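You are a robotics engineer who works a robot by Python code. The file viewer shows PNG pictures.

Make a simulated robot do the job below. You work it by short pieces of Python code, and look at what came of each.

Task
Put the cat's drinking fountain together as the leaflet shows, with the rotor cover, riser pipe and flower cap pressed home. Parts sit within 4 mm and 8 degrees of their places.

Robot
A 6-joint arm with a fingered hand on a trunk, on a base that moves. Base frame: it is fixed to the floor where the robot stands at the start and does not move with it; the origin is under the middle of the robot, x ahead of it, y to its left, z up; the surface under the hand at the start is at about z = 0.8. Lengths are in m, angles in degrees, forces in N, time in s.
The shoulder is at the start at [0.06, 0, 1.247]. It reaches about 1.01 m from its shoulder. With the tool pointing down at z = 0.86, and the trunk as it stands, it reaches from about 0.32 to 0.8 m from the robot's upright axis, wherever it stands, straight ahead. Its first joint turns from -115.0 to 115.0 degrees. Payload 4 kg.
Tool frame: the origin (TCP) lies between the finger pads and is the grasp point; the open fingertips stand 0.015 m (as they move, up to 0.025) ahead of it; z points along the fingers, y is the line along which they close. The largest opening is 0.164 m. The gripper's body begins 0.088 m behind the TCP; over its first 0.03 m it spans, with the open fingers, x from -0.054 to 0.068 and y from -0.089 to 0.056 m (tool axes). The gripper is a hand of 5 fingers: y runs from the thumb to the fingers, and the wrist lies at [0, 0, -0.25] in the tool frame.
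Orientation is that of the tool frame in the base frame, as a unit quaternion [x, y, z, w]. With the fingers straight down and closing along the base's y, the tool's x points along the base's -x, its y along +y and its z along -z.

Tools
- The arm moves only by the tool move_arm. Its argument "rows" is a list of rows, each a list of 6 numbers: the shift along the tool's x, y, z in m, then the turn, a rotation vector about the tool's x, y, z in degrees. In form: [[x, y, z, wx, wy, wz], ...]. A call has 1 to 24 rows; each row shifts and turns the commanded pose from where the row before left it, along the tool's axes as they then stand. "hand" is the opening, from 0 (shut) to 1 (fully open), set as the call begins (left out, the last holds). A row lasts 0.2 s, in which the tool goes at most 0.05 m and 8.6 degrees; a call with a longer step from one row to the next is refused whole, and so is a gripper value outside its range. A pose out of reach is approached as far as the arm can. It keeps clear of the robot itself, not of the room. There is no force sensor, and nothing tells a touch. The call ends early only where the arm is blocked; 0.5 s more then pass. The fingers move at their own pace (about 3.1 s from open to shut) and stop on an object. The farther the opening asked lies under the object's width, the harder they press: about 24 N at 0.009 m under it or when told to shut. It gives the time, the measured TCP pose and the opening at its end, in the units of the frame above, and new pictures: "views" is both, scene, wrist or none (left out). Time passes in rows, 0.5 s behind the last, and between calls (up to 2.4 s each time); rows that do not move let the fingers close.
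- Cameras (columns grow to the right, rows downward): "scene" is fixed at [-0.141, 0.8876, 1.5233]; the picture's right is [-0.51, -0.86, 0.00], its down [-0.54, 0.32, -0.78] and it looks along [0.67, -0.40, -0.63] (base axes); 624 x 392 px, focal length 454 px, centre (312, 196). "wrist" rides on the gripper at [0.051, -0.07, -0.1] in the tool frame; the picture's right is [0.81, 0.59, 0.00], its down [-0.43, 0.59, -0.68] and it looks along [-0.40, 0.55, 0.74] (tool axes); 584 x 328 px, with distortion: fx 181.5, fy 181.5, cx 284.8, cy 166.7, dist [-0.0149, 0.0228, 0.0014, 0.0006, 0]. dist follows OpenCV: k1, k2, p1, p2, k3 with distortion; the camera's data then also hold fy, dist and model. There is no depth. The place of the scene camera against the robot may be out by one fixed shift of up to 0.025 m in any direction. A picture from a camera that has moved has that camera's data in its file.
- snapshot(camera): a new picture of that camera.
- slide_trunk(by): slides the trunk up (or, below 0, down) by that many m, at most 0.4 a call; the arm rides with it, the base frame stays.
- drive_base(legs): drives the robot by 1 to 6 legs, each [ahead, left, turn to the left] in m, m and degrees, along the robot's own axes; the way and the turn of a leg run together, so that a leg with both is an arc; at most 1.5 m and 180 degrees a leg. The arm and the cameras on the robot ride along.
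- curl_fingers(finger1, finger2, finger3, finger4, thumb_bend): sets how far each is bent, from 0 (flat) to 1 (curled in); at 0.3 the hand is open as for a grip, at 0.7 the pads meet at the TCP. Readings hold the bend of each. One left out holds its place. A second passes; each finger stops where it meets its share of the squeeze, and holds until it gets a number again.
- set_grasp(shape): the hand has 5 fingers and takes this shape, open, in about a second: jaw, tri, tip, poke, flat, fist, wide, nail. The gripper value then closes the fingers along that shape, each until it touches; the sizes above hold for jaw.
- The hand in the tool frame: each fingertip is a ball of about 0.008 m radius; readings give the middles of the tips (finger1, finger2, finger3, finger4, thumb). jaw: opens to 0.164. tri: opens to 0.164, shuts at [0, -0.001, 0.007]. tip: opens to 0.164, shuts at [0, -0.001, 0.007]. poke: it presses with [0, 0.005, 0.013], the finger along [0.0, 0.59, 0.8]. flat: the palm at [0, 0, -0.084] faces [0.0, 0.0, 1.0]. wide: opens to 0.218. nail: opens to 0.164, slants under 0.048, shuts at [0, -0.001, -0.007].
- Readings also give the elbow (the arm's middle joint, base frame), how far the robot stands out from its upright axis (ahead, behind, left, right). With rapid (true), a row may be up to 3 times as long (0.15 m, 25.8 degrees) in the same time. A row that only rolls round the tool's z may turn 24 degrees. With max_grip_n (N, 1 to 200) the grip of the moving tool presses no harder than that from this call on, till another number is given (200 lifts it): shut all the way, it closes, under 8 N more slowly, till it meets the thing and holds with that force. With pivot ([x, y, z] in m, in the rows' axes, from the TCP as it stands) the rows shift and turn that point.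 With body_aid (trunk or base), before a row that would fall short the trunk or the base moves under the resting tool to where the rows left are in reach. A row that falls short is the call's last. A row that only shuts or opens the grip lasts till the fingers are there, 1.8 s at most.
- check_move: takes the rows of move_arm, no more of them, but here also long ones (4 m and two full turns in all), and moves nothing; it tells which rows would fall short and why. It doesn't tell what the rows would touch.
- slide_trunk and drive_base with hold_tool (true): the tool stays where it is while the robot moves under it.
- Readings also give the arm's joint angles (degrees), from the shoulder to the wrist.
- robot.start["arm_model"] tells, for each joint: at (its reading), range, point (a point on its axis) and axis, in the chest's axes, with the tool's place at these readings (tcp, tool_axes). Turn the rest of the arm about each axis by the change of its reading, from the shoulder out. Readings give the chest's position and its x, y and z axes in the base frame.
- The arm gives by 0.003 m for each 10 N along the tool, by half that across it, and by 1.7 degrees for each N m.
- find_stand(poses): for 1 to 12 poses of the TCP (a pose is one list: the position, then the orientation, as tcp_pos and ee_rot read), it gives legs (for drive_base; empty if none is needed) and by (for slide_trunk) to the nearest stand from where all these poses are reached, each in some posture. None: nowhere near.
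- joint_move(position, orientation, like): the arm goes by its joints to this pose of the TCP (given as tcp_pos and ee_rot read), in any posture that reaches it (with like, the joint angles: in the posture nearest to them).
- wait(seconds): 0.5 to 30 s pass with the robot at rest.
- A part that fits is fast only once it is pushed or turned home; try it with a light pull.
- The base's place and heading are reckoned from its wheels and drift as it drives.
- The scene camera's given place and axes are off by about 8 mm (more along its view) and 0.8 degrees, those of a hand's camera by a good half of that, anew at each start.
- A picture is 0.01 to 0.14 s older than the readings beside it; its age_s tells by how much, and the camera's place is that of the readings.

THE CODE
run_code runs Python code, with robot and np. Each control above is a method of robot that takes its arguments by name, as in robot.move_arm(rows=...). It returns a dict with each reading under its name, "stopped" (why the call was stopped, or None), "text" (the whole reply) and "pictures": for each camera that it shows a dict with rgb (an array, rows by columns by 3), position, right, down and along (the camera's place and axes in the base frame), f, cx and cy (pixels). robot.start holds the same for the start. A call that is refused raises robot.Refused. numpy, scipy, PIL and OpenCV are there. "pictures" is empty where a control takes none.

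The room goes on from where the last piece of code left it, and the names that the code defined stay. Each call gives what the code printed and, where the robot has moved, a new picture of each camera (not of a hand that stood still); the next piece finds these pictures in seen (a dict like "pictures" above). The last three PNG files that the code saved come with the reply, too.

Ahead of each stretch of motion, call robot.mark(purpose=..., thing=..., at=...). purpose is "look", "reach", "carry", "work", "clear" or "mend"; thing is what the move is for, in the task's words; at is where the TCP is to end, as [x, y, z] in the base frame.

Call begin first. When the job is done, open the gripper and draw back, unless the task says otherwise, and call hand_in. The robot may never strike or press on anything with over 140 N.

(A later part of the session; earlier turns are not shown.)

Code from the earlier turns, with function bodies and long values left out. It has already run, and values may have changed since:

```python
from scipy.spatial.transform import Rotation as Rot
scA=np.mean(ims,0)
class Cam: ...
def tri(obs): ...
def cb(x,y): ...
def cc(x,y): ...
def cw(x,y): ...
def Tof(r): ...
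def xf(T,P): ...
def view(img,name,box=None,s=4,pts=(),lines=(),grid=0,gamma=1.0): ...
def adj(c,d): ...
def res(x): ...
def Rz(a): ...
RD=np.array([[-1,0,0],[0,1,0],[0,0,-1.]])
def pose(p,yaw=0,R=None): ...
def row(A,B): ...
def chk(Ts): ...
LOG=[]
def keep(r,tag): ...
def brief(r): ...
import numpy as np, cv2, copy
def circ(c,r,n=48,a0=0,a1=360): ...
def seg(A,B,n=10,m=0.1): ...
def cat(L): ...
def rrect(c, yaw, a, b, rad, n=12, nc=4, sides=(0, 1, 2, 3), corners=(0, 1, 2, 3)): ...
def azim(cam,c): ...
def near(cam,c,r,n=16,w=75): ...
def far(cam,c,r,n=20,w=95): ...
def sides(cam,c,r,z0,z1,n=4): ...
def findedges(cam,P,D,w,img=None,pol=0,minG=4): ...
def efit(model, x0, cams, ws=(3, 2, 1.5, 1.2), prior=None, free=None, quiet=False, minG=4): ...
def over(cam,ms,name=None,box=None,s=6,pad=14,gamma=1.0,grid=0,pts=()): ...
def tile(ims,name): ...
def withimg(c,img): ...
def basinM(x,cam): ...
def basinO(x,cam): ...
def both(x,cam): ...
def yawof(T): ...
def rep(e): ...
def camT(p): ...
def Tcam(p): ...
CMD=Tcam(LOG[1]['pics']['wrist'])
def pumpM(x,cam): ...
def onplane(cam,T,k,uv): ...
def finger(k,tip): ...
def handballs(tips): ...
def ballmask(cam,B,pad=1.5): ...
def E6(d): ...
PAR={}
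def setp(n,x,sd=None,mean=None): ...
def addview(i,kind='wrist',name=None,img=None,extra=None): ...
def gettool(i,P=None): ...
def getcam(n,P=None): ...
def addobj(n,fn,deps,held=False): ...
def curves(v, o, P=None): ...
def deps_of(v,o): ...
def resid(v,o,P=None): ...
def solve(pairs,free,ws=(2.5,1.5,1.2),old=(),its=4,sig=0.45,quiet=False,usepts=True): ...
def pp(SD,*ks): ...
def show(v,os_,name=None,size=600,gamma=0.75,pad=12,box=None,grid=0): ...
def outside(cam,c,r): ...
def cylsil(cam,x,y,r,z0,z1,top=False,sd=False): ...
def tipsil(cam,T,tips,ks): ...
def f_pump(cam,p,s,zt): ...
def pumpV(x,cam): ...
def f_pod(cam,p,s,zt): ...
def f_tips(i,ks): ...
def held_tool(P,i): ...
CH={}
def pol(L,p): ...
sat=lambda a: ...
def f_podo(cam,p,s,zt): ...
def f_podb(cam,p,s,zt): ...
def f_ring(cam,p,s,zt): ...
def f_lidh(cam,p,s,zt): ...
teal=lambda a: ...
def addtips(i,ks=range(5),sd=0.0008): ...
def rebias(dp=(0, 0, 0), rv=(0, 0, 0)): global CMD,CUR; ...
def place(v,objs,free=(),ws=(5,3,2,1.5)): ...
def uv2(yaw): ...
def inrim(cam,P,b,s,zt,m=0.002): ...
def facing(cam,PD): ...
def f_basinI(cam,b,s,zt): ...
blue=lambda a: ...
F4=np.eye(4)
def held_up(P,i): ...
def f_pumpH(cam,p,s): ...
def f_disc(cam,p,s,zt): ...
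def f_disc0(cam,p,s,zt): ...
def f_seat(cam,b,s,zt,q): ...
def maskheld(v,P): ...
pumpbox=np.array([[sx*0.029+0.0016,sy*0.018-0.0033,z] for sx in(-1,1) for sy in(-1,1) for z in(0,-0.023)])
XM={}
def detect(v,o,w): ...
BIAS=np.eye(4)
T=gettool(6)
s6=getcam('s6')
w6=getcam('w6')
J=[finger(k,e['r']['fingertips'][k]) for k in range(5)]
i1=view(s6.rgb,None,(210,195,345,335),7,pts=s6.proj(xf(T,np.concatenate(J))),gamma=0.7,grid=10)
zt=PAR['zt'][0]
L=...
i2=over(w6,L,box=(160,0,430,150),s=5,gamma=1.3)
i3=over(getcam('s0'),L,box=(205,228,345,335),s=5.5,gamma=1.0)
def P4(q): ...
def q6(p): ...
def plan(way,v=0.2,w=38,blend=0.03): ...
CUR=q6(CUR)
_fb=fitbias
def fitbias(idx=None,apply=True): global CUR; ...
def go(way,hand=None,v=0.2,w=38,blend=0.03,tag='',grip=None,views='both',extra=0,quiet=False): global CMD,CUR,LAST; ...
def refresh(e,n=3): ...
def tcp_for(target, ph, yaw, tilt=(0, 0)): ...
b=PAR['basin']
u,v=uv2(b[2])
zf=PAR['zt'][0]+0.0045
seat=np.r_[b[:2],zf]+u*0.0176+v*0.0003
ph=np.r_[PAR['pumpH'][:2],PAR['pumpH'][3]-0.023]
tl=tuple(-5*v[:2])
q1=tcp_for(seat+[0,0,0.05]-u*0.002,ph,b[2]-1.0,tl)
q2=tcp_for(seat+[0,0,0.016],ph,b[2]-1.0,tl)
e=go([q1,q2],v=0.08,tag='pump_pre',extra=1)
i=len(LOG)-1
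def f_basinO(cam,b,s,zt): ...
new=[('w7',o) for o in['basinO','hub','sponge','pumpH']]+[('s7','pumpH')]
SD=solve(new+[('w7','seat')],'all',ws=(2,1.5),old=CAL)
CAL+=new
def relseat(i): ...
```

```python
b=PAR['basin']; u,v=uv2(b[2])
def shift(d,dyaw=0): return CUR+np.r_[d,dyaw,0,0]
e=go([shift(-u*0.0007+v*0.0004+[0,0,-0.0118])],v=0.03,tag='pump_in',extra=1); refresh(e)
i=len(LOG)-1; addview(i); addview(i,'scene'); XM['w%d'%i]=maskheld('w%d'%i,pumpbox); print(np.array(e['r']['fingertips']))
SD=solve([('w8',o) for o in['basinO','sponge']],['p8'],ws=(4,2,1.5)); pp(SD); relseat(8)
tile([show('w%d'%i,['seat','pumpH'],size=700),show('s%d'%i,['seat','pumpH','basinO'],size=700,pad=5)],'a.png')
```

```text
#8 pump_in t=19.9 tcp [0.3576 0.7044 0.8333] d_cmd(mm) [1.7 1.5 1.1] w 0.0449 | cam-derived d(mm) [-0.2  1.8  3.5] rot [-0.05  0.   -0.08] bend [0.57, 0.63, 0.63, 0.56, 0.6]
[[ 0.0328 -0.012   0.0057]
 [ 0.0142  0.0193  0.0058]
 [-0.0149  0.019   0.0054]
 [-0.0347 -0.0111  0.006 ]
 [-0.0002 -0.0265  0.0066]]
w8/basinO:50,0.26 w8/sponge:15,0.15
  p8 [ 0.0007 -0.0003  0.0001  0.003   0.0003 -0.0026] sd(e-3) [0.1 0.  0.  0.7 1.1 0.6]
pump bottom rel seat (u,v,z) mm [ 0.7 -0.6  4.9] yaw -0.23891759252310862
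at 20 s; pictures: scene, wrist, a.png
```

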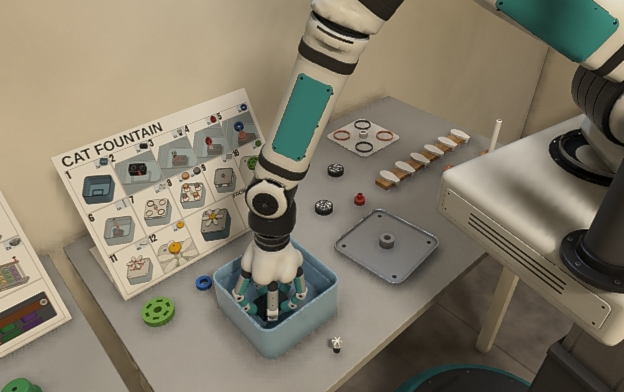

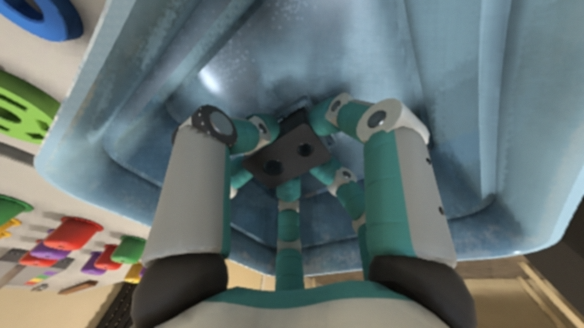

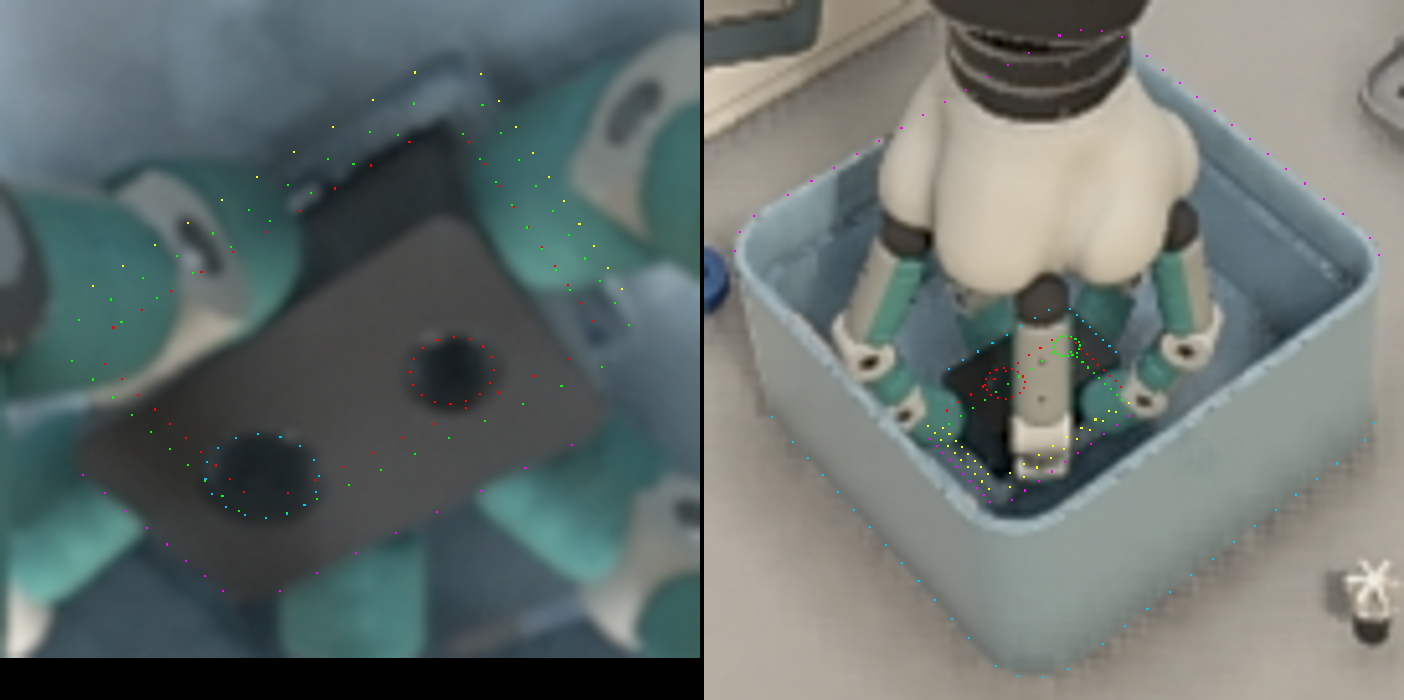

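```python
e=go([shift(-u*0.001+v*0.0006+[0,0,-0.0015])],v=0.03,tag='pump_in2',extra=1); refresh(e)
i=len(LOG)-1; addview(i); addview(i,'scene'); XM['w%d'%i]=maskheld('w%d'%i,pumpbox); print(np.array(e['r']['fingertips']))
SD=solve([('w9',o) for o in['basinO','sponge']],['p9'],ws=(4,2,1.5)); pp(SD); relseat(9)
tile([view(LOG[k]['pics']['wrist']['rgb'],None,(235,85,345,200),5,gamma=0.6) for k in(8,9)]+[view(LOG[9]['pics']['scene']['rgb'],None,(240,280,300,335),9,gamma=0.6)],'a.png')
```

```text
#9 pump_in2 t=20.6 tcp [0.3577 0.7036 0.834 ] d_cmd(mm) [2.2 1.8 3.3] w 0.0449 | cam-derived d(mm) [0.5 3.  4.3] rot [ 0.26 -0.11 -0.01] bend [0.57, 0.63, 0.62, 0.56, 0.6]
[[ 0.0331 -0.0124  0.0057]
 [ 0.0142  0.0193  0.0058]
 [-0.0149  0.019   0.0054]
 [-0.0347 -0.0111  0.006 ]
 [-0.0002 -0.0265  0.0066]]
w9/basinO:50,0.22 w9/sponge:15,0.07
  p9 [ 0.001   0.0001  0.0004  0.0009  0.0013 -0.0016] sd(e-3) [0.1 0.  0.  0.7 1.  0.6]
pump bottom rel seat (u,v,z) mm [ 0.2 -0.5  4.6] yaw -0.21527974219610257
at 21 s; pictures: scene, wrist, a.png
```

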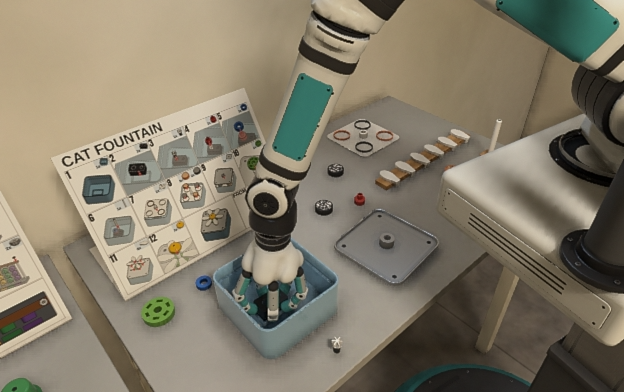

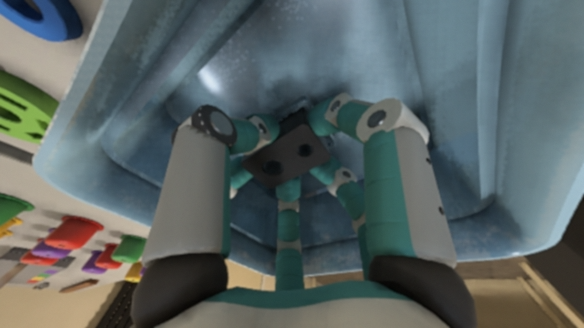

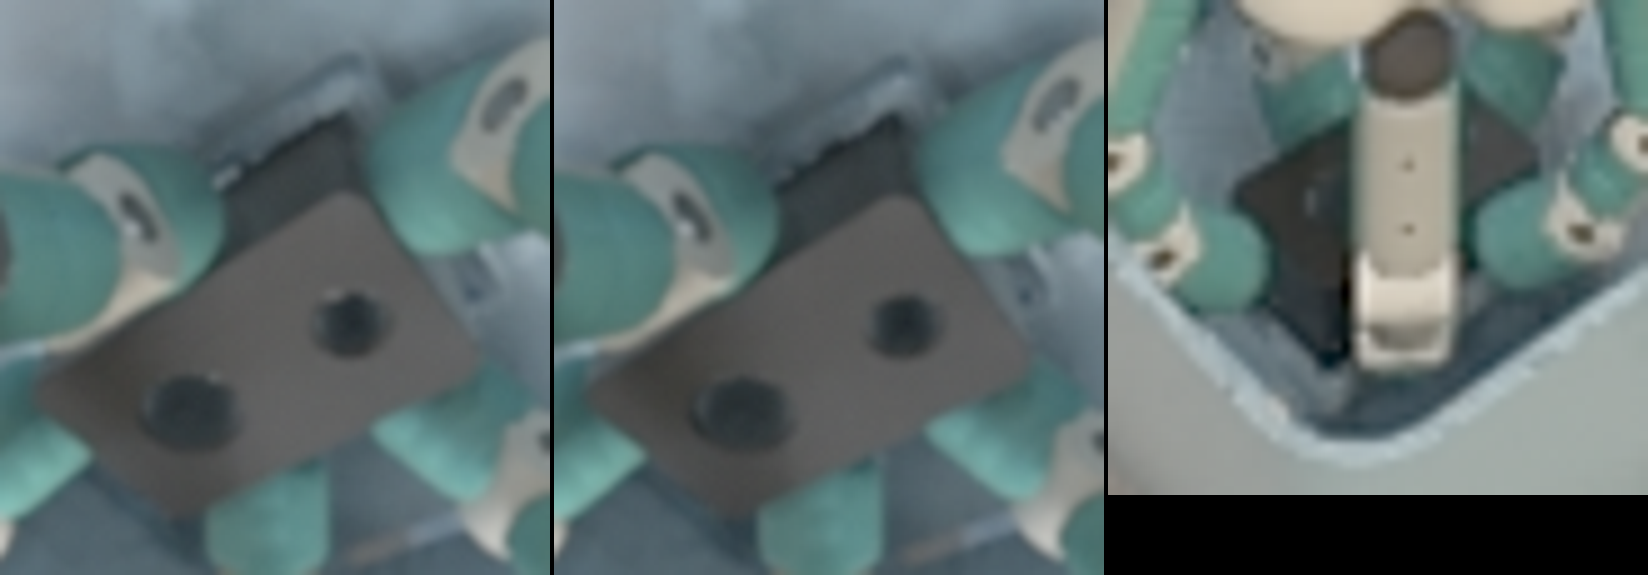

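```python
for i in (6,7,8,9):
    T=gettool(i); C=BIAS@LOG[i]['raw']; rv=Rot.from_matrix(T[:3,:3]@C[:3,:3].T).as_rotvec(degrees=True); d=(T[:3,3]-C[:3,3])*1e3
    T2=Tof(LOG[i]['r']); rv2=Rot.from_matrix(T2[:3,:3]@C[:3,:3].T).as_rotvec(degrees=True)
    print(i,'d uvz',np.round([d@u,d@v,d[2]],1),'rot uvz',np.round([rv@u,rv@v,rv[2]],2),'reading rot',np.round([rv2@u,rv2@v,rv2[2]],2),LOG[i]['r']['joint angles'])
    LOG[i]['contact']=i>=8
# where would the pump's corners be, in the scene picture
i=9; T=gettool(i)@F4; s=getcam('s9'); ph=PAR['pumpH']
cs=np.array([[sx*0.0285+ph[0],sy*0.0175+ph[1],z] for z in(-0.0004,-0.0235) for sx,sy in[(1,1),(1,-1),(-1,-1),(-1,1)]])
print(xf(T,cs))
q=PAR['seatS']; c=np.r_[b[:2],PAR['zt'][0]+q[4]+q[5]]+u*q[0]+v*q[6]
fr=[c+u*sx*q[1]+v*sy*q[2] for sx,sy in[(1,1),(1,-1),(-1,-1),(-1,1),(1,1)]]; fo=[c+u*sx*(q[1]+q[3])+v*sy*(q[2]+q[3]) for sx,sy in[(1,1),(1,-1),(-1,-1),(-1,1),(1,1)]]
ims=[view(getcam(n).rgb,None,(245,290,295,332),14,gamma=0.5,lines=l) for n,l in [('s9',[]),('s9',[s.proj(fr),s.proj(fo),s.proj(xf(T,cs[[4,5,6,7,4]])),s.proj(xf(T,cs[[0,1,2,3,0]]))])]]
tile(ims,'a.png')
```

```text
6 d uvz [-0.2  1.9  1.5] rot uvz [-0.03 -0.15 -0.09] reading rot [-0.13 -0.12  0.03] [-59.2, 37.1, 0.0, 109.7, 0.2, 33.0, -131.6]
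7 d uvz [ 0.3 -0.8  0.4] rot uvz [-0.09 -0.    0.14] reading rot [0.05 0.18 0.09] [-58.2, 48.3, 0.0, 109.0, 10.2, 19.3, -141.4]
8 d uvz [ 0.8 -1.3  2.2] rot uvz [-0.17  0.08  0.06] reading rot [0.05 0.18 0.09] [-58.2, 49.7, 0.0, 108.5, 10.6, 18.4, -141.9]
9 d uvz [ 1.2 -1.7  3.4] rot uvz [-0.22 -0.15  0.08] reading rot [ 0.04  0.03 -0.  ] [-58.0, 49.7, 0.0, 108.7, 11.4, 18.1, -142.9]
[[0.3369 0.7305 0.8364]
 [0.3713 0.7368 0.8364]
 [0.3815 0.681  0.8313]
 [0.347  0.6747 0.8312]
 [0.3365 0.7326 0.8133]
 [0.371  0.7389 0.8134]
 [0.3811 0.683  0.8083]
 [0.3467 0.6767 0.8082]]
at 21 s; pictures: a.png
```

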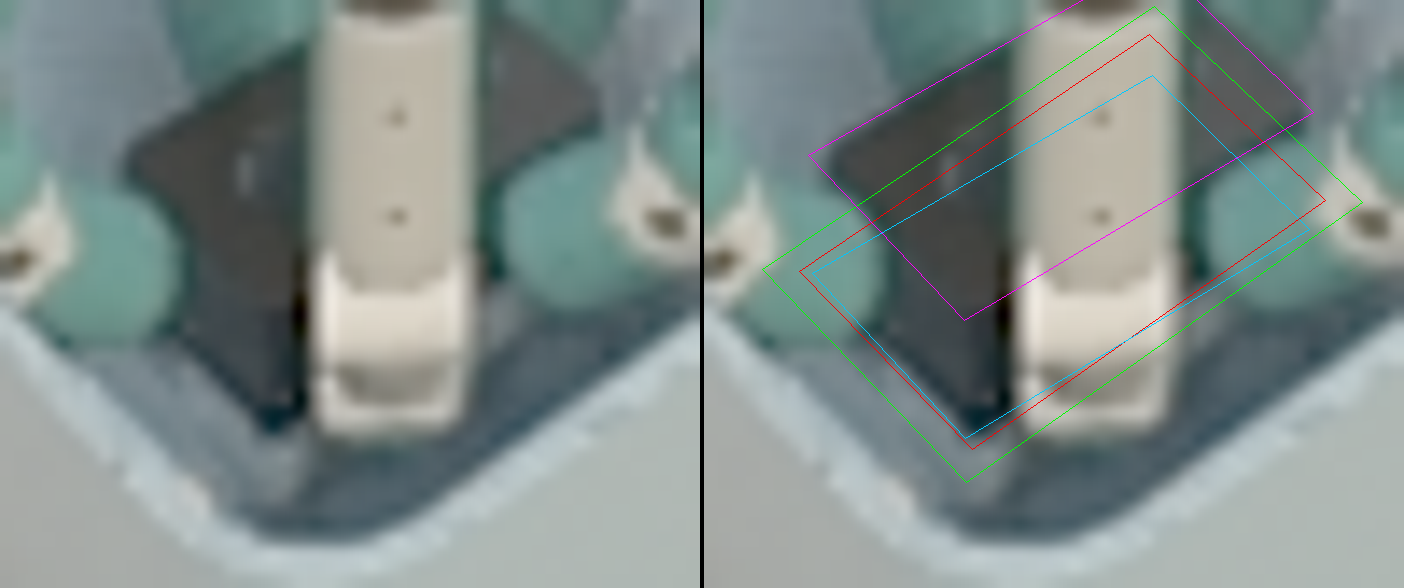

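```python
robot.mark(purpose='clear',thing='pump',at=[0.36,0.69,0.93])
e=go([shift([0,0,0.0025])],v=0.03,tag='pump_unload',views='none')
e=go([],hand=0.42,tag='pump_open',extra=2); refresh(e); print(np.array(e['r']['fingertips']))
i=len(LOG)-1; addview(i); addview(i,'scene')
SD=solve([('w%d'%i,o) for o in['basinO','sponge']],['p%d'%i],ws=(4,2,1.5)); pp(SD)
def f_pumpT(cam,p,s): return pumpV([p[0],p[1],p[2],s[0],s[1],p[3]-s[2],p[3],s[3],s[4],s[5],s[6]],cam)[:3]
c=np.r_[b[:2],0]+u*0.0173
setp('pumpB',[c[0],c[1],b[2],0.831],[0.003,0.003,3,0.003]); addobj('pumpB',f_pumpT,['pumpB','pumpS'])
SD=solve([('w%d'%i,'pumpB'),('s%d'%i,'pumpB')],['pumpB'],ws=(4,2,1.5)); pp(SD); print(c)
tile([show('w%d'%i,['pumpB'],size=600,pad=30,gamma=0.6),show('s%d'%i,['pumpB'],size=600,pad=16,gamma=0.5)],'a.png')
```

```text
#10 pump_unload t=21.0 tcp [0.3575 0.7032 0.8343] d_cmd(mm) [2.  1.4 1.1] w 0.0450 bend [0.57, 0.63, 0.62, 0.56, 0.6]
#11 pump_open t=23.1 tcp [0.3537 0.6962 0.8312] d_cmd(mm) [-1.8 -5.6 -2. ] w 0.0698 | cam-derived d(mm) [-1.6 -2.1 -0.6] rot [ 0.18  0.47 -0.11] bend [0.53, 0.54, 0.53, 0.5, 0.54]
[[ 0.0408 -0.0133  0.006 ]
 [ 0.0237  0.0338  0.0057]
 [-0.0251  0.0346  0.0065]
 [-0.0456 -0.0153  0.0063]
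 [ 0.0006 -0.042   0.0071]]
w11/basinO:38,0.20 w11/sponge:6,0.29
  p11 [ 0.0003 -0.0002 -0.0006  0.003   0.0009  0.001 ] sd(e-3) [0.1 0.  0.  1.  1.1 0.9]
w11/pumpB:33,0.45 s11/pumpB:13,0.38
  pumpB [  0.3588   0.7068 100.9823   0.8329] sd(e-3) [  0.2   0.2 636.6   0.3]
[0.359  0.7076 0.    ]
at 23 s; pictures: scene, wrist, a.png
```

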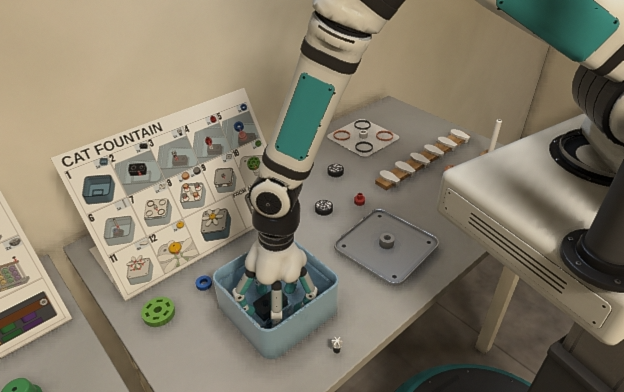

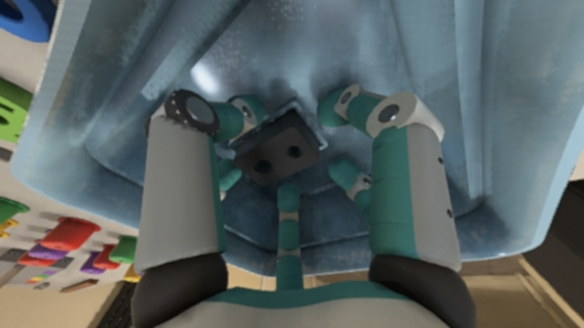

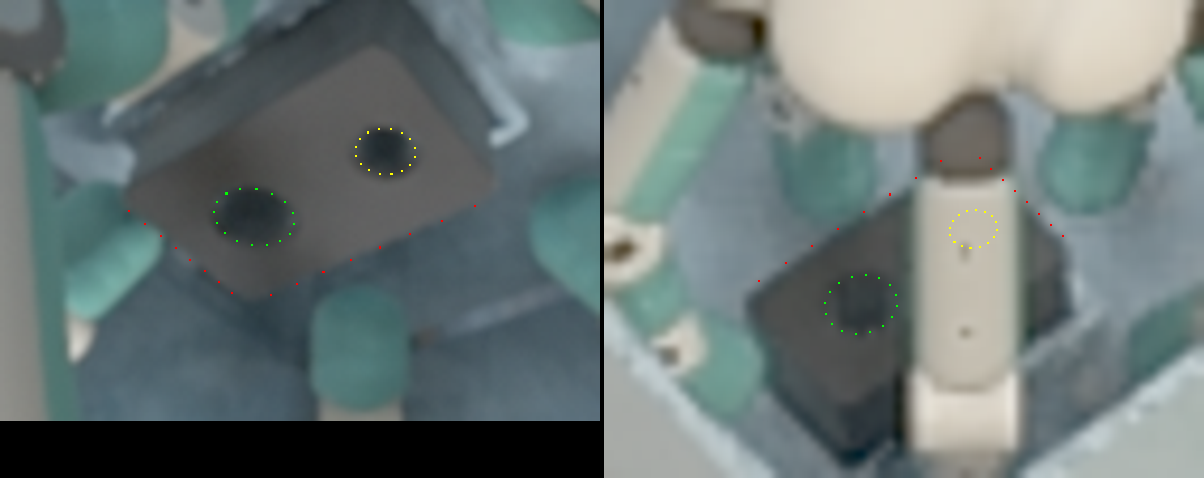

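```python
LOG[10]['contact']=LOG[11]['contact']=True
def inbasin(P):
    b=PAR['basin']; u,v=uv2(b[2]); d=np.atleast_2d(P)-np.r_[b[:2],PAR['zt'][0]]; return np.c_[d@u,d@v,d[:,2]]*1e3
for i in (9,11):
    T=gettool(i); print(i,'tcp',inbasin(T[:3,3]).round(1),'cmd',inbasin((BIAS@LOG[i]['raw'])[:3,3]).round(1), LOG[i]['r']['joint angles'])
    for k in range(5): print('  ',k,inbasin(xf(T,finger(k,LOG[i]['r']['fingertips'][k]))[1:]).round(1).tolist())
setp('basin2',PAR['basin']); addobj('basin2',f_basinO,['basin2','basinS','zt']); CH['basin2']=blue
for n in('s0','s9','s11'):
    SD=solve([(n,'basin2')],['basin2'],quiet=True); print(n,PAR['basin2'])
tile([view(LOG[k]['pics']['scene']['rgb'],None,(210,250,320,335),7,gamma=0.7) for k in(9,11)],'a.png')
tile([view(LOG[k]['pics']['wrist']['rgb'],None,(120,60,440,260),2.5,gamma=0.7) for k in(9,11)],'b.png')
```

```text
9 tcp [[13.5  2.9 33. ]] cmd [[12.3  4.6 29.7]] [-58.0, 49.7, 0.0, 108.7, 11.4, 18.1, -142.9]
   0 [[-47.2, -15.6, 63.9], [-33.4, -12.9, 32.9], [-19.2, -9.0, 24.4]]
   1 [[-19.7, 45.9, 64.4], [-8.8, 34.1, 34.5], [0.2, 22.4, 25.9]]
   2 [[42.5, 45.0, 70.1], [36.8, 33.2, 38.7], [29.1, 21.6, 29.0]]
   3 [[67.8, -16.7, 74.4], [60.5, -13.2, 41.3], [48.4, -8.8, 30.2]]
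   4 [[9.6, -50.6, 67.6], [12.7, -37.4, 36.4], [13.8, -23.6, 26.5]]
11 tcp [[ 8.5  6.9 31.4]] cmd [[12.3  4.6 32.2]] [-57.8, 49.7, 0.0, 109.3, 12.9, 17.9, -144.2]
   0 [[-56.8, -12.0, 63.1], [-45.5, -9.4, 31.2], [-31.9, -5.5, 21.7]]
   1 [[-31.1, 59.7, 65.5], [-22.6, 52.2, 33.4], [-13.9, 41.2, 23.8]]
   2 [[43.8, 58.0, 72.4], [41.6, 51.3, 39.1], [34.8, 41.0, 27.5]]
   3 [[68.2, -15.7, 75.5], [64.8, -13.5, 41.8], [54.1, -9.4, 29.2]]
   4 [[3.5, -56.6, 67.9], [6.4, -47.9, 35.1], [7.6, -35.1, 24.1]]
s0 [  0.3624   0.6907 101.1703]
s9 [  0.3624   0.6906 101.2044]
s11 [  0.3624   0.6909 101.0711]
at 23 s; pictures: a.png, b.png
```

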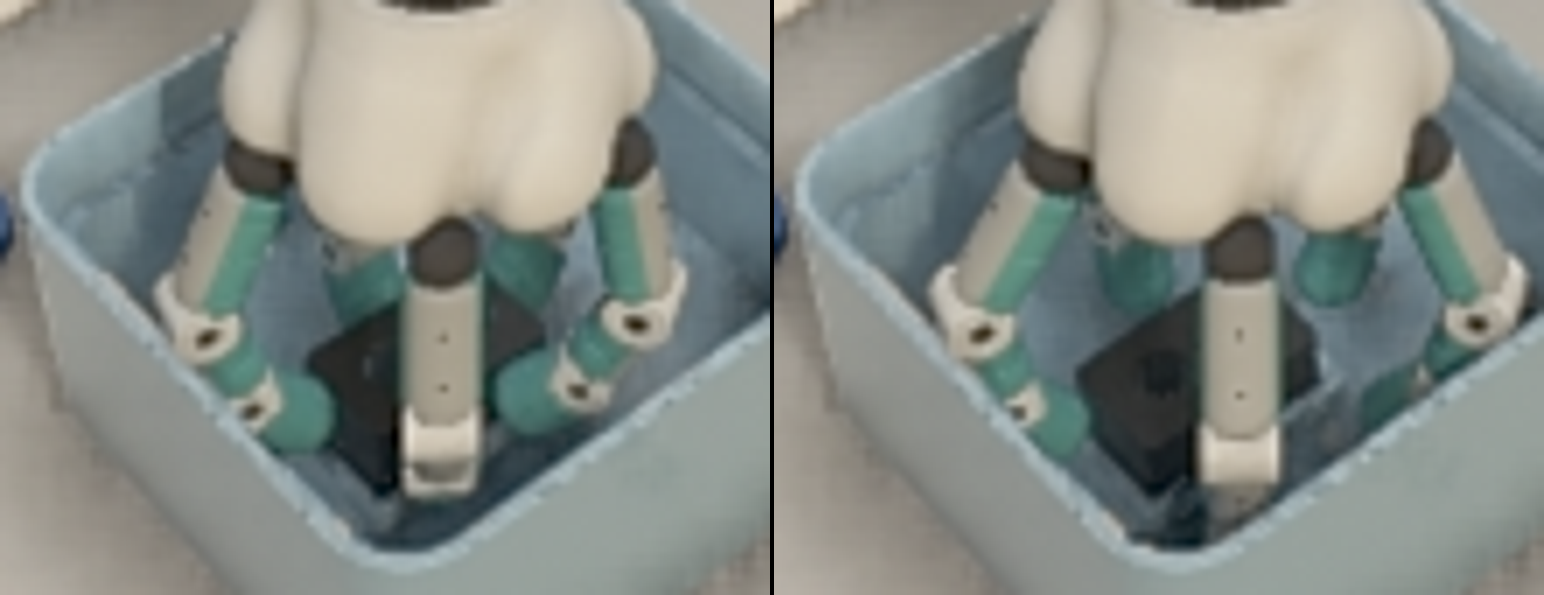

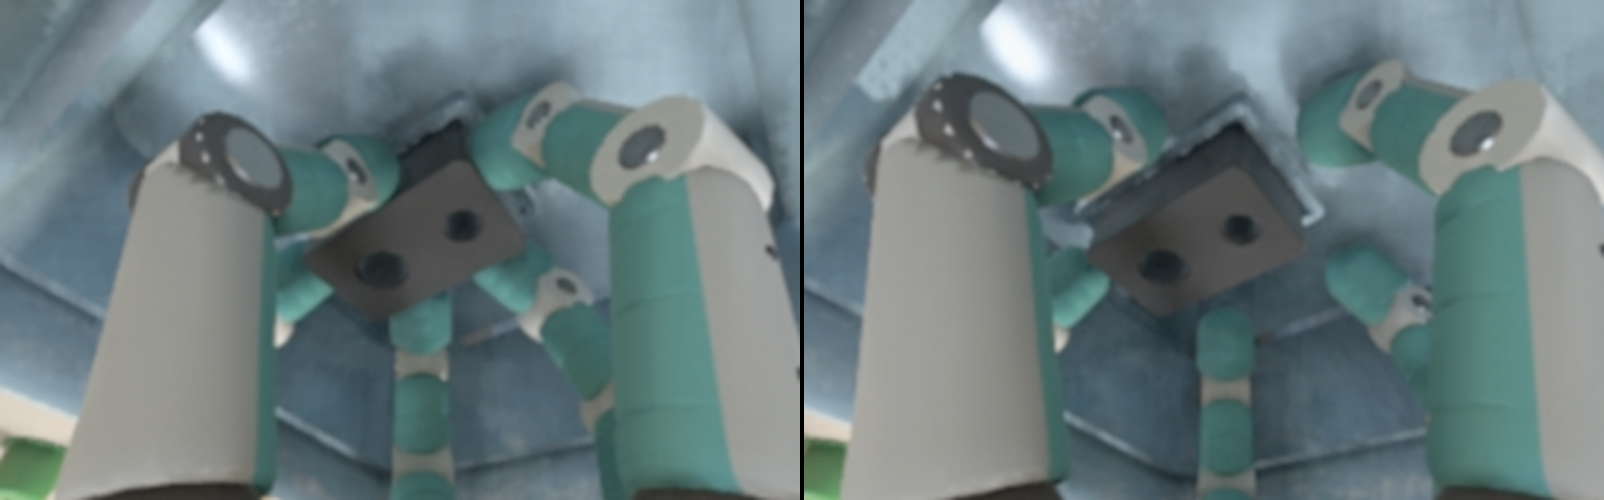

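```python
b=PAR['basin']; u,v=uv2(b[2])
s0=getcam('s0'); zt=PAR['zt'][0]
rb=s0.onz((336.2,349.5),zt); print('rotor base',rb, [s0.onz((336.6,339.8),zt+h) for h in (0.025,0.03)])
q1=CUR.copy(); q1[:3]+=u*0.0005+[0,0,0.002]; q1[4:]=-10*v[:2]
q2=q1.copy(); q2[:3]+=-u*0.003+[0,0,0.028]
q3=np.r_[b[:2]+u[:2]*0.005,0.925,92,0,0]
e=go([q1,q2,q3],v=0.07,w=12,blend=0.004,tag='pump_left',hand=0.42,extra=1); refresh(e)
i=len(LOG)-1; addview(i); addview(i,'scene'); print(np.array(e['r']['fingertips']))
SD=solve([('w%d'%i,o) for o in['basinO','sponge','hub']],['p%d'%i],ws=(4,2,1.5)); pp(SD)
SD=solve([('w%d'%i,'pumpB'),('s%d'%i,'pumpB')],['pumpB'],ws=(3,2,1.5)); pp(SD); print(inbasin([*PAR['pumpB'][:2],PAR['pumpB'][3]]))
tile([show('w%d'%i,['pumpB'],size=500,pad=15,gamma=0.6),show('s%d'%i,['pumpB'],size=500,pad=16,gamma=0.5),view(scA,None,(322,330,350,358),18,grid=5)],'a.png')
```

```text
rotor base [0.2249 0.6457 0.801 ] [array([0.2272, 0.6441, 0.826 ]), array([0.2244, 0.646 , 0.831 ])]
#12 pump_left t=25.6 tcp [0.3601 0.696  0.9271] d_cmd(mm) [-1.3  0.5  2.1] w 0.0684 | cam-derived d(mm) [0.2 1.2 2.8] rot [0.09 0.16 0.06] bend [0.53, 0.54, 0.53, 0.53, 0.54]
[[ 0.0408 -0.0133  0.006 ]
 [ 0.0242  0.0342  0.0062]
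 [-0.0251  0.0346  0.0065]
 [-0.0418 -0.0129  0.0072]
 [ 0.0006 -0.042   0.0071]]
w12/basinO:33,0.32 w12/sponge:34,0.14 w12/hub:34,0.17
  p12 [ 0.0009  0.0007  0.0011  0.0028 -0.0012  0.0014] sd(e-3) [0.3 0.1 0.2 1.1 1.2 0.9]
w12/pumpB:43,0.37 s12/pumpB:45,0.23
  pumpB [  0.3579   0.709  101.5668   0.8327] sd(e-3) [  0.1   0.1 520.2   0.2]
[[18.8616  0.7882 31.6937]]
at 26 s; pictures: scene, wrist, a.png
```

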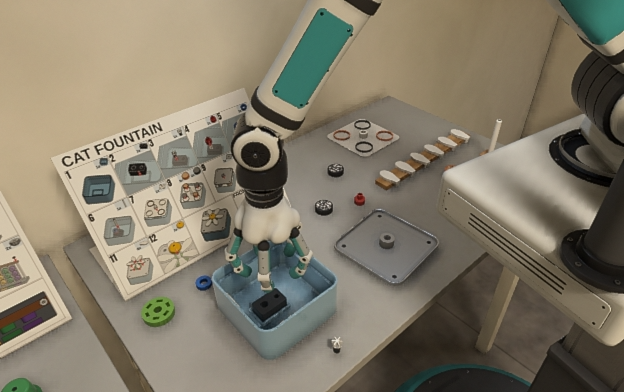

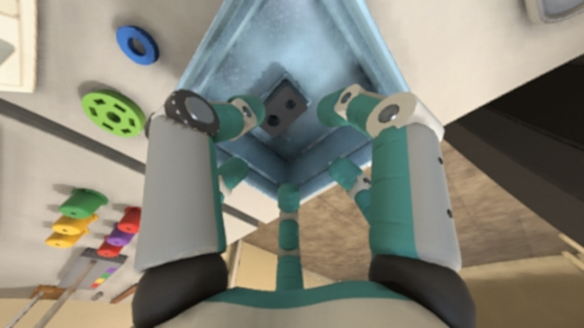

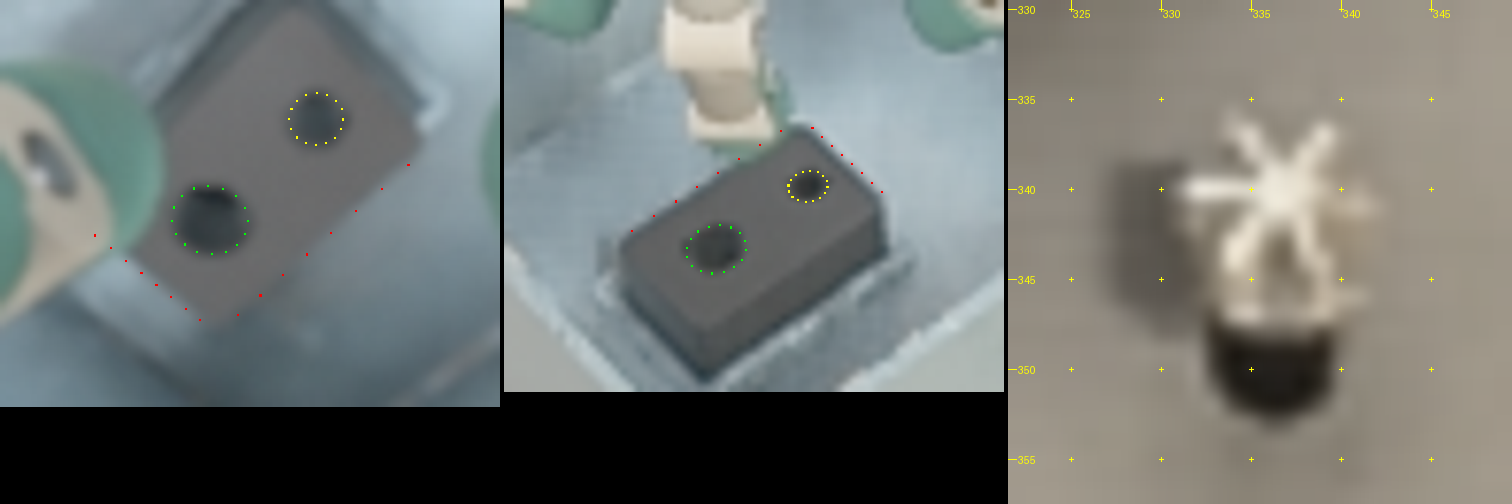

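```python
def tilted(L,c,rv):
    R=Rot.from_rotvec([rv[0],rv[1],0],degrees=True).as_matrix(); c=np.asarray(c)
    return [((m[0]-c)@R.T+c,m[1]@R.T)+tuple(m[2:]) for m in L]
def f_pumpT(cam,p,s):
    L=pumpV([p[0],p[1],p[2],s[0],s[1],p[3]-s[2],p[3],s[3],s[4],s[5],s[6]],cam)[:3]
    L=[L[0][:2]+(-1,L[0][3]),L[1][:2]+(-1,),L[2][:2]+(-1,),L[0][:2]+(1,~L[0][3])]
    return tilted(L,[p[0],p[1],p[3]],p[4:6])
setp('pumpB',[*PAR['pumpB'],0,0],[0.003,0.003,3,0.003,5,5]); addobj('pumpB',f_pumpT,['pumpB','pumpS'])
new=[('w12',o) for o in['basinO','sponge','hub','pumpB']]+[('s12','pumpB'),('w11','pumpB'),('w11','basinO'),('w8','basinO'),('w8','sponge'),('w9','basinO')]
CAL=[p for p in CAL if p[1]!='pumpH']
SD=solve(new,'all',ws=(2,1.5,1.5),old=CAL); CAL+=new
pp(SD,'HE','SC','zt','basin','basinS','seatS','pumpB','pumpS'); print(inbasin([*PAR['pumpB'][:2],PAR['pumpB'][3]]))
def poserep(idx):
    for i in idx:
        T=gettool(i); o=[]
        for M in (Tcam(LOG[i]['pics']['wrist']),Tof(LOG[i]['r']))+((BIAS@LOG[i]['raw'],) if 'raw' in LOG[i] else ()):
            o.append('%s %s'%(np.round((T[:3,3]-M[:3,3])*1e3,1),np.round(Rot.from_matrix(T[:3,:3]@M[:3,:3].T).as_rotvec(degrees=True),2)))
        print(i,' | '.join(o))
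poserep([0,1,2,3,6,7,8,9,11,12])
tile([show('w12',['pumpB'],size=450,pad=10,gamma=0.6),show('s12',['pumpB'],size=450,pad=8,gamma=0.5),show('w11',['pumpB'],size=450,pad=10,gamma=0.6)],'a.png')
```

```text
w12/basinO:33,0.21 w12/sponge:34,0.14 w12/hub:34,0.12 w12/pumpB:48,0.35 s12/pumpB:56,0.21 w11/pumpB:24,0.26 w11/basinO:36,0.21 w8/basinO:49,0.22 w8/sponge:15,0.10 w9/basinO:50,0.17
  HE [-0.0037  0.0004  0.0016  0.0057  0.0025 -0.0088] sd(e-3) [0.3 0.3 0.4 1.  1.3 1.2]
  SC [-0.0096  0.0164 -0.014   0.0081 -0.0128  0.0038] sd(e-3) [1.3 1.1 1.5 1.2 1.1 1.3]
  zt [0.8007] sd(e-3) [0.5]
  basin [  0.3622   0.6912 101.1952] sd(e-3) [  0.4   0.3 101. ]
  basinS [0.0869 0.0222 0.0832 0.0035] sd(e-3) [0.2 0.3 0.3 0.3]
  seatS [0.0172 0.0298 0.0192 0.0036 0.0055 0.0077 0.0007] sd(e-3) [0.2 0.2 0.2 0.2 0.5 0.5 0.2]
  pumpB [  0.3578   0.7092 100.7796   0.8322  -0.4944  -0.0863] sd(e-3) [  0.4   0.4 429.9   0.5 555.9 911. ]
  pumpS [0.0287 0.0179 0.0236 0.011  0.0071 0.017  0.0048] sd(e-3) [0.1 0.1 0.3 0.2 0.1 0.2 0.1]
[[18.4884  0.8328 31.5072]]
0 [ 0.7  1.8 -0.1] [ 0.01 -0.05  0.08] | [-1.1  3.5  0.4] [0.03 0.   0.18]
1 [-0.3  0.6 -0.8] [0.08 0.03 0.05] | [-0.1  1.2 -0.2] [0.08 0.03 0.05]
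2 [ 0.7 -0.9 -0.2] [0.1  0.06 0.06] | [0.4 0.  1.3] [-0.02  0.04 -0.03] | [1.4 0.5 0.4] [ 0.01  0.04 -0.08]
3 [-0.4 -1.2  0.4] [ 0.09  0.   -0.06] | [-0.1  1.4  1.2] [-0.08  0.08 -0.03] | [ 1.3 -0.4 -1. ] [-0.09  0.01 -0.3 ]
6 [ 0.5 -0.5 -0.5] [-0.    0.02 -0.15] | [-0.5  0.9  0.7] [-0.01  0.16 -0.13] | [-1.9 -0.   1.7] [ 0.13  0.06 -0.1 ]
7 [ 0.5 -0.3 -1.1] [ 0.1  -0.03  0.03] | [0.1 0.7 0.5] [ 0.22 -0.01 -0.01] | [0.7 1.  0.5] [0.03 0.01 0.08]
8 [ 1.4 -0.3 -1.3] [ 0.01 -0.1   0.06] | [-0.6  0.   1.1] [ 0.14 -0.11 -0.1 ] | [1.2 1.5 2.2] [-0.05 -0.09 -0.01]
9 [ 1.  -1.  -0.9] [-0.06  0.    0.02] | [-0.7  0.2  0.1] [ 0.23 -0.14  0.01] | [1.5 2.  3.5] [ 0.2  -0.11  0.01]
11 [ 0.  -1.4  0. ] [-0.08 -0.1   0.1 ] | [0.2 2.1 1.4] [ 0.09 -0.09  0.2 ] | [-1.6 -3.5 -0.6] [ 0.1   0.37 -0.01]
12 [-1.4 -1.2 -1.2] [ 0.08 -0.16 -0.03] | [ 0.1 -0.5 -0.5] [ 0.26 -0.24  0.08] | [-1.2 -0.1  1.6] [0.17 0.01 0.02]
at 26 s; pictures: a.png
```

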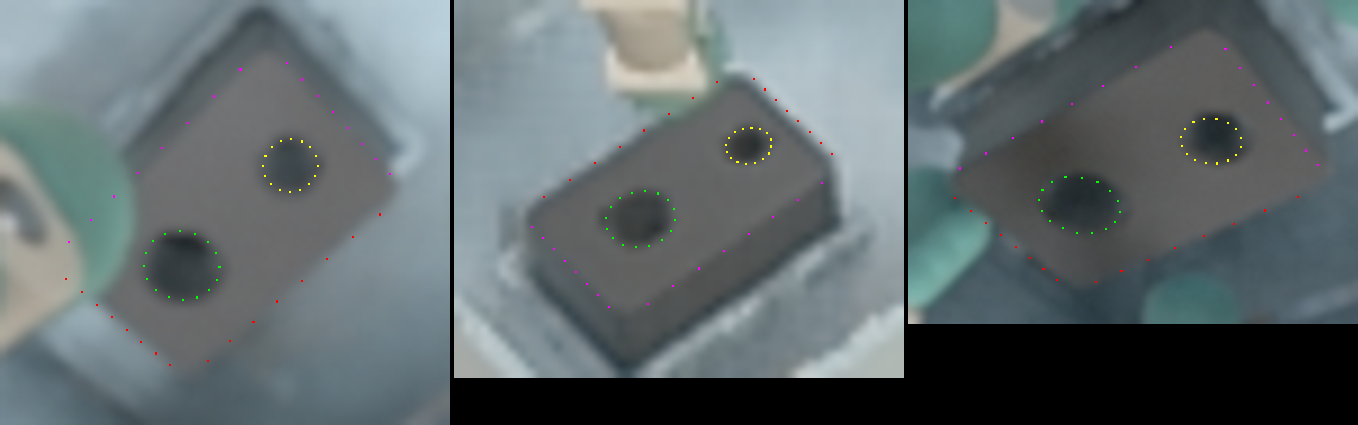

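```python
fitbias(); s0=getcam('s0'); zt=PAR['zt'][0]; b=PAR['basin']; u,v=uv2(b[2])
rb=s0.onz((336.2,349.6),zt); print(rb,inbasin(rb))
robot.mark(purpose='reach',thing='rotor',at=[rb[0],rb[1],0.835])
e=go([(rb[0]-0.005,rb[1]-0.001,0.925,68),(rb[0]-0.004,rb[1]-0.001,0.885,65)],hand=0.18,v=0.16,tag='rotor_above',extra=1); refresh(e)
i=len(LOG)-1; addview(i); addview(i,'scene'); print(np.array(e['r']['fingertips']))
w=getcam('w%d'%i); p=w.proj([rb+[0,0,h] for h in(0,0.018,0.03)]); print(p)
tile([view(w.rgb,None,(p[1,0]-30,p[1,1]-30,p[1,0]+30,p[1,1]+30),12,pts=p,grid=10,gamma=0.8)],'a.png')
```

```text
[0.2242 0.6461 0.8007] [[-17.5018 144.0694   0.    ]]
#13 rotor_above t=27.7 tcp [0.2197 0.6446 0.886 ] d_cmd(mm) [-0.5 -0.5  1. ] w 0.0287 | cam-derived d(mm) [-0.3  1.1  2.4] rot [ 0.13  0.21 -0.24] bend [0.63, 0.63, 0.63, 0.63, 0.63]
[[ 0.0216 -0.0076  0.0063]
 [ 0.0132  0.0194  0.0059]
 [-0.0131  0.0188  0.007 ]
 [-0.0222 -0.0067  0.0069]
 [ 0.0005 -0.0232  0.0067]]
[[283.9004 108.1057]
 [283.8229 116.0187]
 [283.7648 121.9832]]
at 28 s; pictures: scene, wrist, a.png
```

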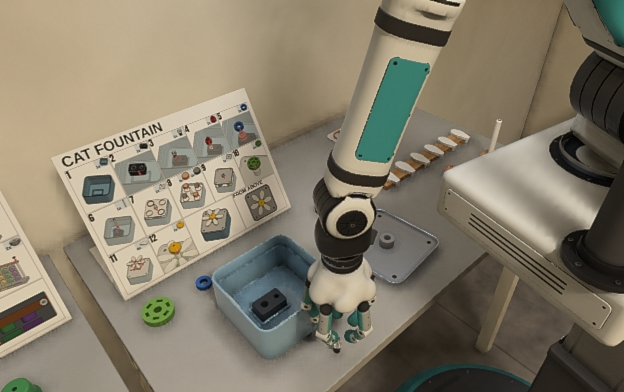

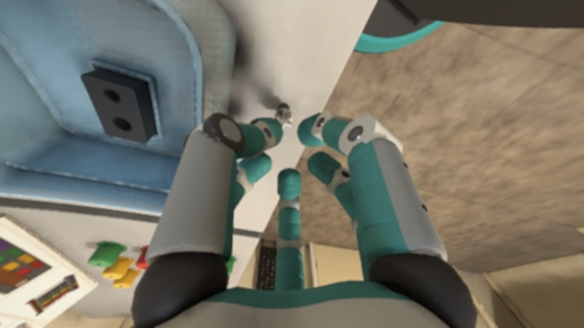

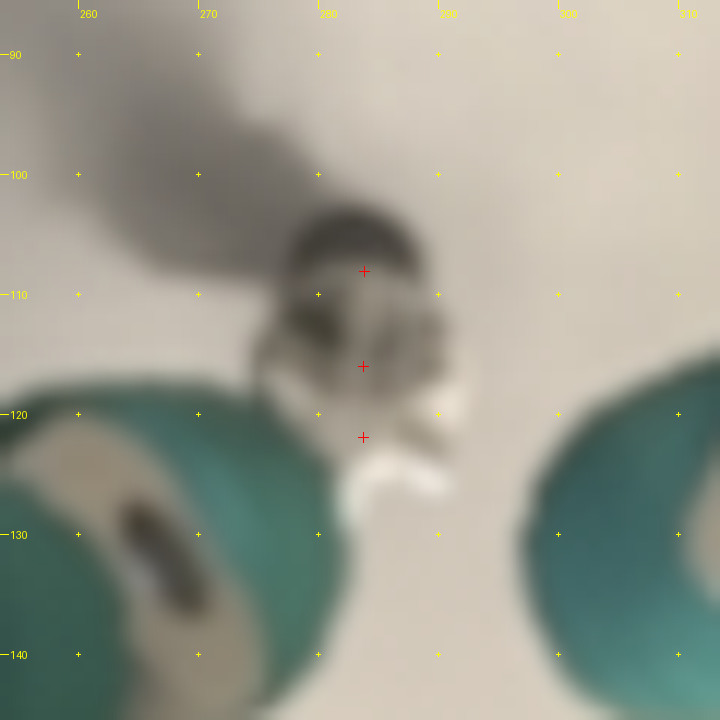

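```python
def f_rot(cam,p,s,zt): return pol([near(cam,(p[0],p[1],zt[0]),s[0],16,88)],-1)
setp('rotor',rb[:2]); setp('rotorS',[0.006],0.001); addobj('rotor',f_rot,['rotor','rotorS','zt'])
new=[('w13','pumpB'),('w13','basinO'),('w13','rotor'),('s0','rotor')]
SD=solve(new,['p13','rotor','rotorS'],ws=(3,2))
SD=solve(new,'all',ws=(1.5,),old=CAL); CAL+=new; pp(SD,'HE','zt','rotor','rotorS','p13','pumpB','pumpS','basin'); poserep([13])
s0=getcam('s0'); w=getcam('w13'); c=PAR['rotor']; zt=PAR['zt'][0]
for h in (0.024,0.027,0.03,0.033): print(h,s0.proj([*c,zt+h]),w.proj([*c,zt+h]))
print(inbasin([*c,zt]))
def star(c,z,r,a0): return [cat([seg([*c,z],[c[0]+r*np.cos(a),c[1]+r*np.sin(a),z],6,0.0) for a in np.radians(a0+60*np.arange(6))])]
print([ (s0.onz(p,zt+0.03)-[*c,zt+0.03]).round(4) for p in [(331.2,340),(333.7,336.2),(339.6,336.4),(341.8,341),(339,344.3),(333.7,344.2)]])
tile([show('w13',['pumpB','basinO'],size=900,box=(0,0,300,240)),show('w13','rotor',size=500,pad=16)],'a.png')
```

```text
w13/pumpB:64,0.20 w13/basinO:27,0.14 w13/rotor:16,0.07 s0/rotor:16,0.09
w13/pumpB:62,0.13 w13/basinO:26,0.16 w13/rotor:16,0.07 s0/rotor:16,0.09
  HE [-0.0036  0.0004  0.0016  0.0058  0.0021 -0.0081] sd(e-3) [0.3 0.3 0.4 1.  1.2 1.1]
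  zt [0.8007] sd(e-3) [0.5]
  rotor [0.2247 0.6462] sd(e-3) [0.4 0.4]
  rotorS [0.0062] sd(e-3) [0.2]
  p13 [ 0.0004 -0.0002  0.     -0.0006  0.0009  0.0013] sd(e-3) [0.4 0.4 0.4 1.8 1.7 1.7]
  pumpB [  0.3578   0.7093 100.9598   0.8323  -0.5579   0.3104] sd(e-3) [  0.4   0.4 306.2   0.4 336.4 472.7]
  pumpS [0.0287 0.0178 0.0237 0.0109 0.0071 0.0171 0.0048] sd(e-3) [0.1 0.1 0.3 0.1 0.1 0.1 0.1]
  basin [  0.3622   0.6913 101.1568] sd(e-3) [ 0.3  0.3 93.2]
13 [ 0.  -1.3 -1.3] [-0.03  0.05 -0.07] | [0.3 0.3 0.1] [-0.03  0.04 -0.15] | [-0.2 -0.3  1.1] [ 0.1   0.26 -0.31]
0.024 [336.3767 341.511 ] [283.0145 119.1918]
0.027 [336.412  340.4973] [282.9937 120.7025]
0.03 [336.4475 339.4787] [282.9724 122.2527]
0.033 [336.4833 338.4552] [282.9506 123.8438]
[[-17.6601 143.5804   0.    ]]
[array([0.0038, 0.0083, 0.    ]), array([0.0079, 0.0005, 0.    ]), array([ 0.0023, -0.008 ,  0.    ]), array([-0.0072, -0.0062,  0.    ]), array([-0.0101,  0.0014,  0.    ]), array([-0.0053,  0.009 ,  0.    ])]
at 28 s; pictures: a.png
```

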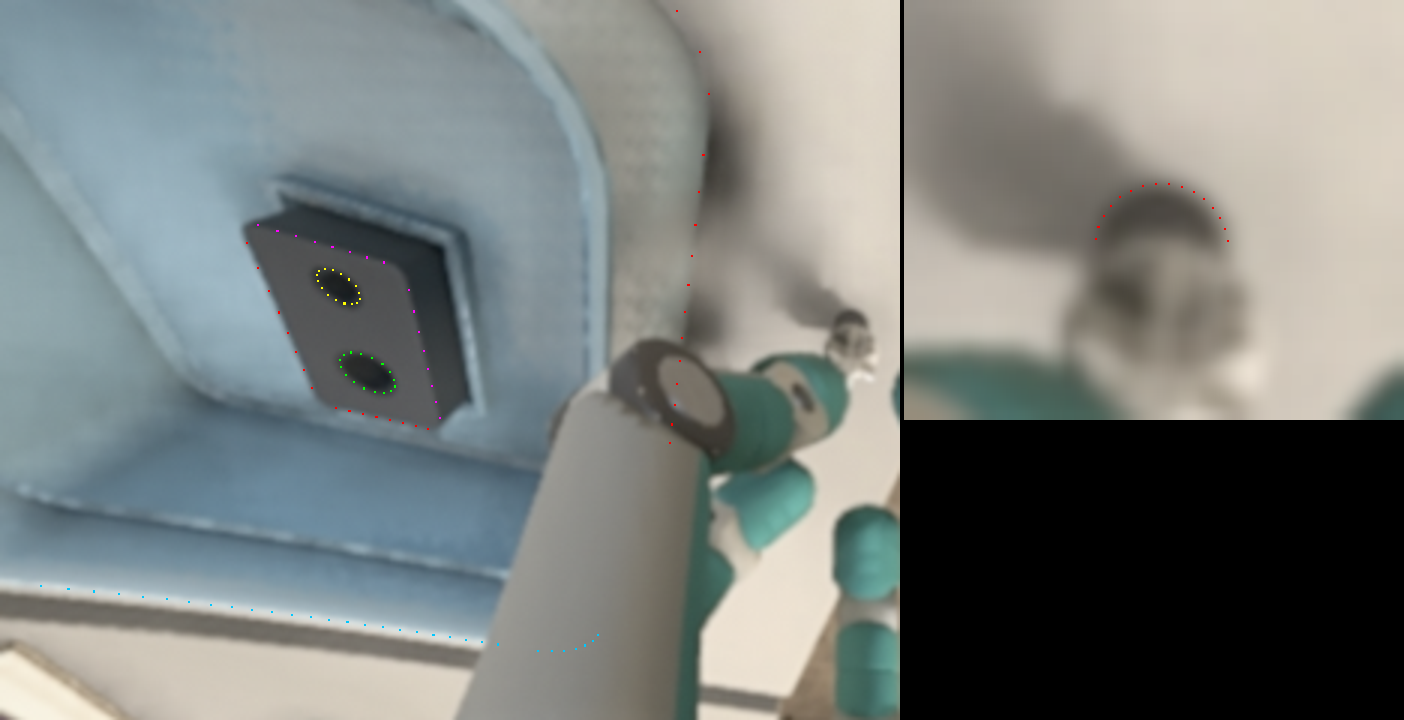

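```python
def look(e,objs=(),free=(),ws=(4,2,1.5),quiet=True):
    refresh(e); i=LOG.index(e) if False else [k for k,x in enumerate(LOG) if x is e][0]; addview(i); addview(i,'scene')
    if objs:
        SD=solve([('w%d'%i,o) for o in objs],['p%d'%i]+list(free),ws=ws,quiet=False)
        T=gettool(i); print(' tool',T[:3,3].round(4),'minus cmd',((T[:3,3]-e['cmd'][:3,3])*1e3).round(1),'rot',Rot.from_matrix(T[:3,:3]@e['cmd'][:3,:3].T).as_rotvec(degrees=True).round(2))
    return i
c=PAR['rotor']
e=go([(c[0]-0.0006,c[1],0.848,65)],hand=0.148,v=0.08,tag='rotor_near',extra=1)
i=look(e,['pumpB','basinO','rotor']); print(np.array(e['r']['fingertips']))
w=getcam('w%d'%i); p=w.proj([[*c,zt+h] for h in(0,0.016,0.028)]); s=getcam('s%d'%i)
tile([view(w.rgb,None,(p[1,0]-45,p[1,1]-35,p[1,0]+45,p[1,1]+55),7,pts=p,gamma=0.8),view(s.rgb,None,(305,300,370,365),9,gamma=0.7)],'a.png')
```

```text
#14 rotor_near t=29.6 tcp [0.2253 0.646  0.8484] d_cmd(mm) [ 1.2 -0.2  0.4] w 0.0247 | cam-derived d(mm) [0.3 1.9 2.3] rot [ 0.15  0.24 -0.17] bend [0.64, 0.64, 0.64, 0.64, 0.64]
w14/pumpB:62,0.24 w14/basinO:18,0.11 w14/rotor:14,0.33
 tool [0.2241 0.6457 0.8484] minus cmd [-0.  -0.5  0.4] rot [ 0.2   0.34 -0.27]
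[[ 0.0193 -0.0061  0.0072]
 [ 0.0126  0.016   0.0054]
 [-0.0124  0.016   0.0064]
 [-0.0188 -0.006   0.0056]
 [ 0.0003 -0.0194  0.0052]]
at 30 s; pictures: scene, wrist, a.png
```

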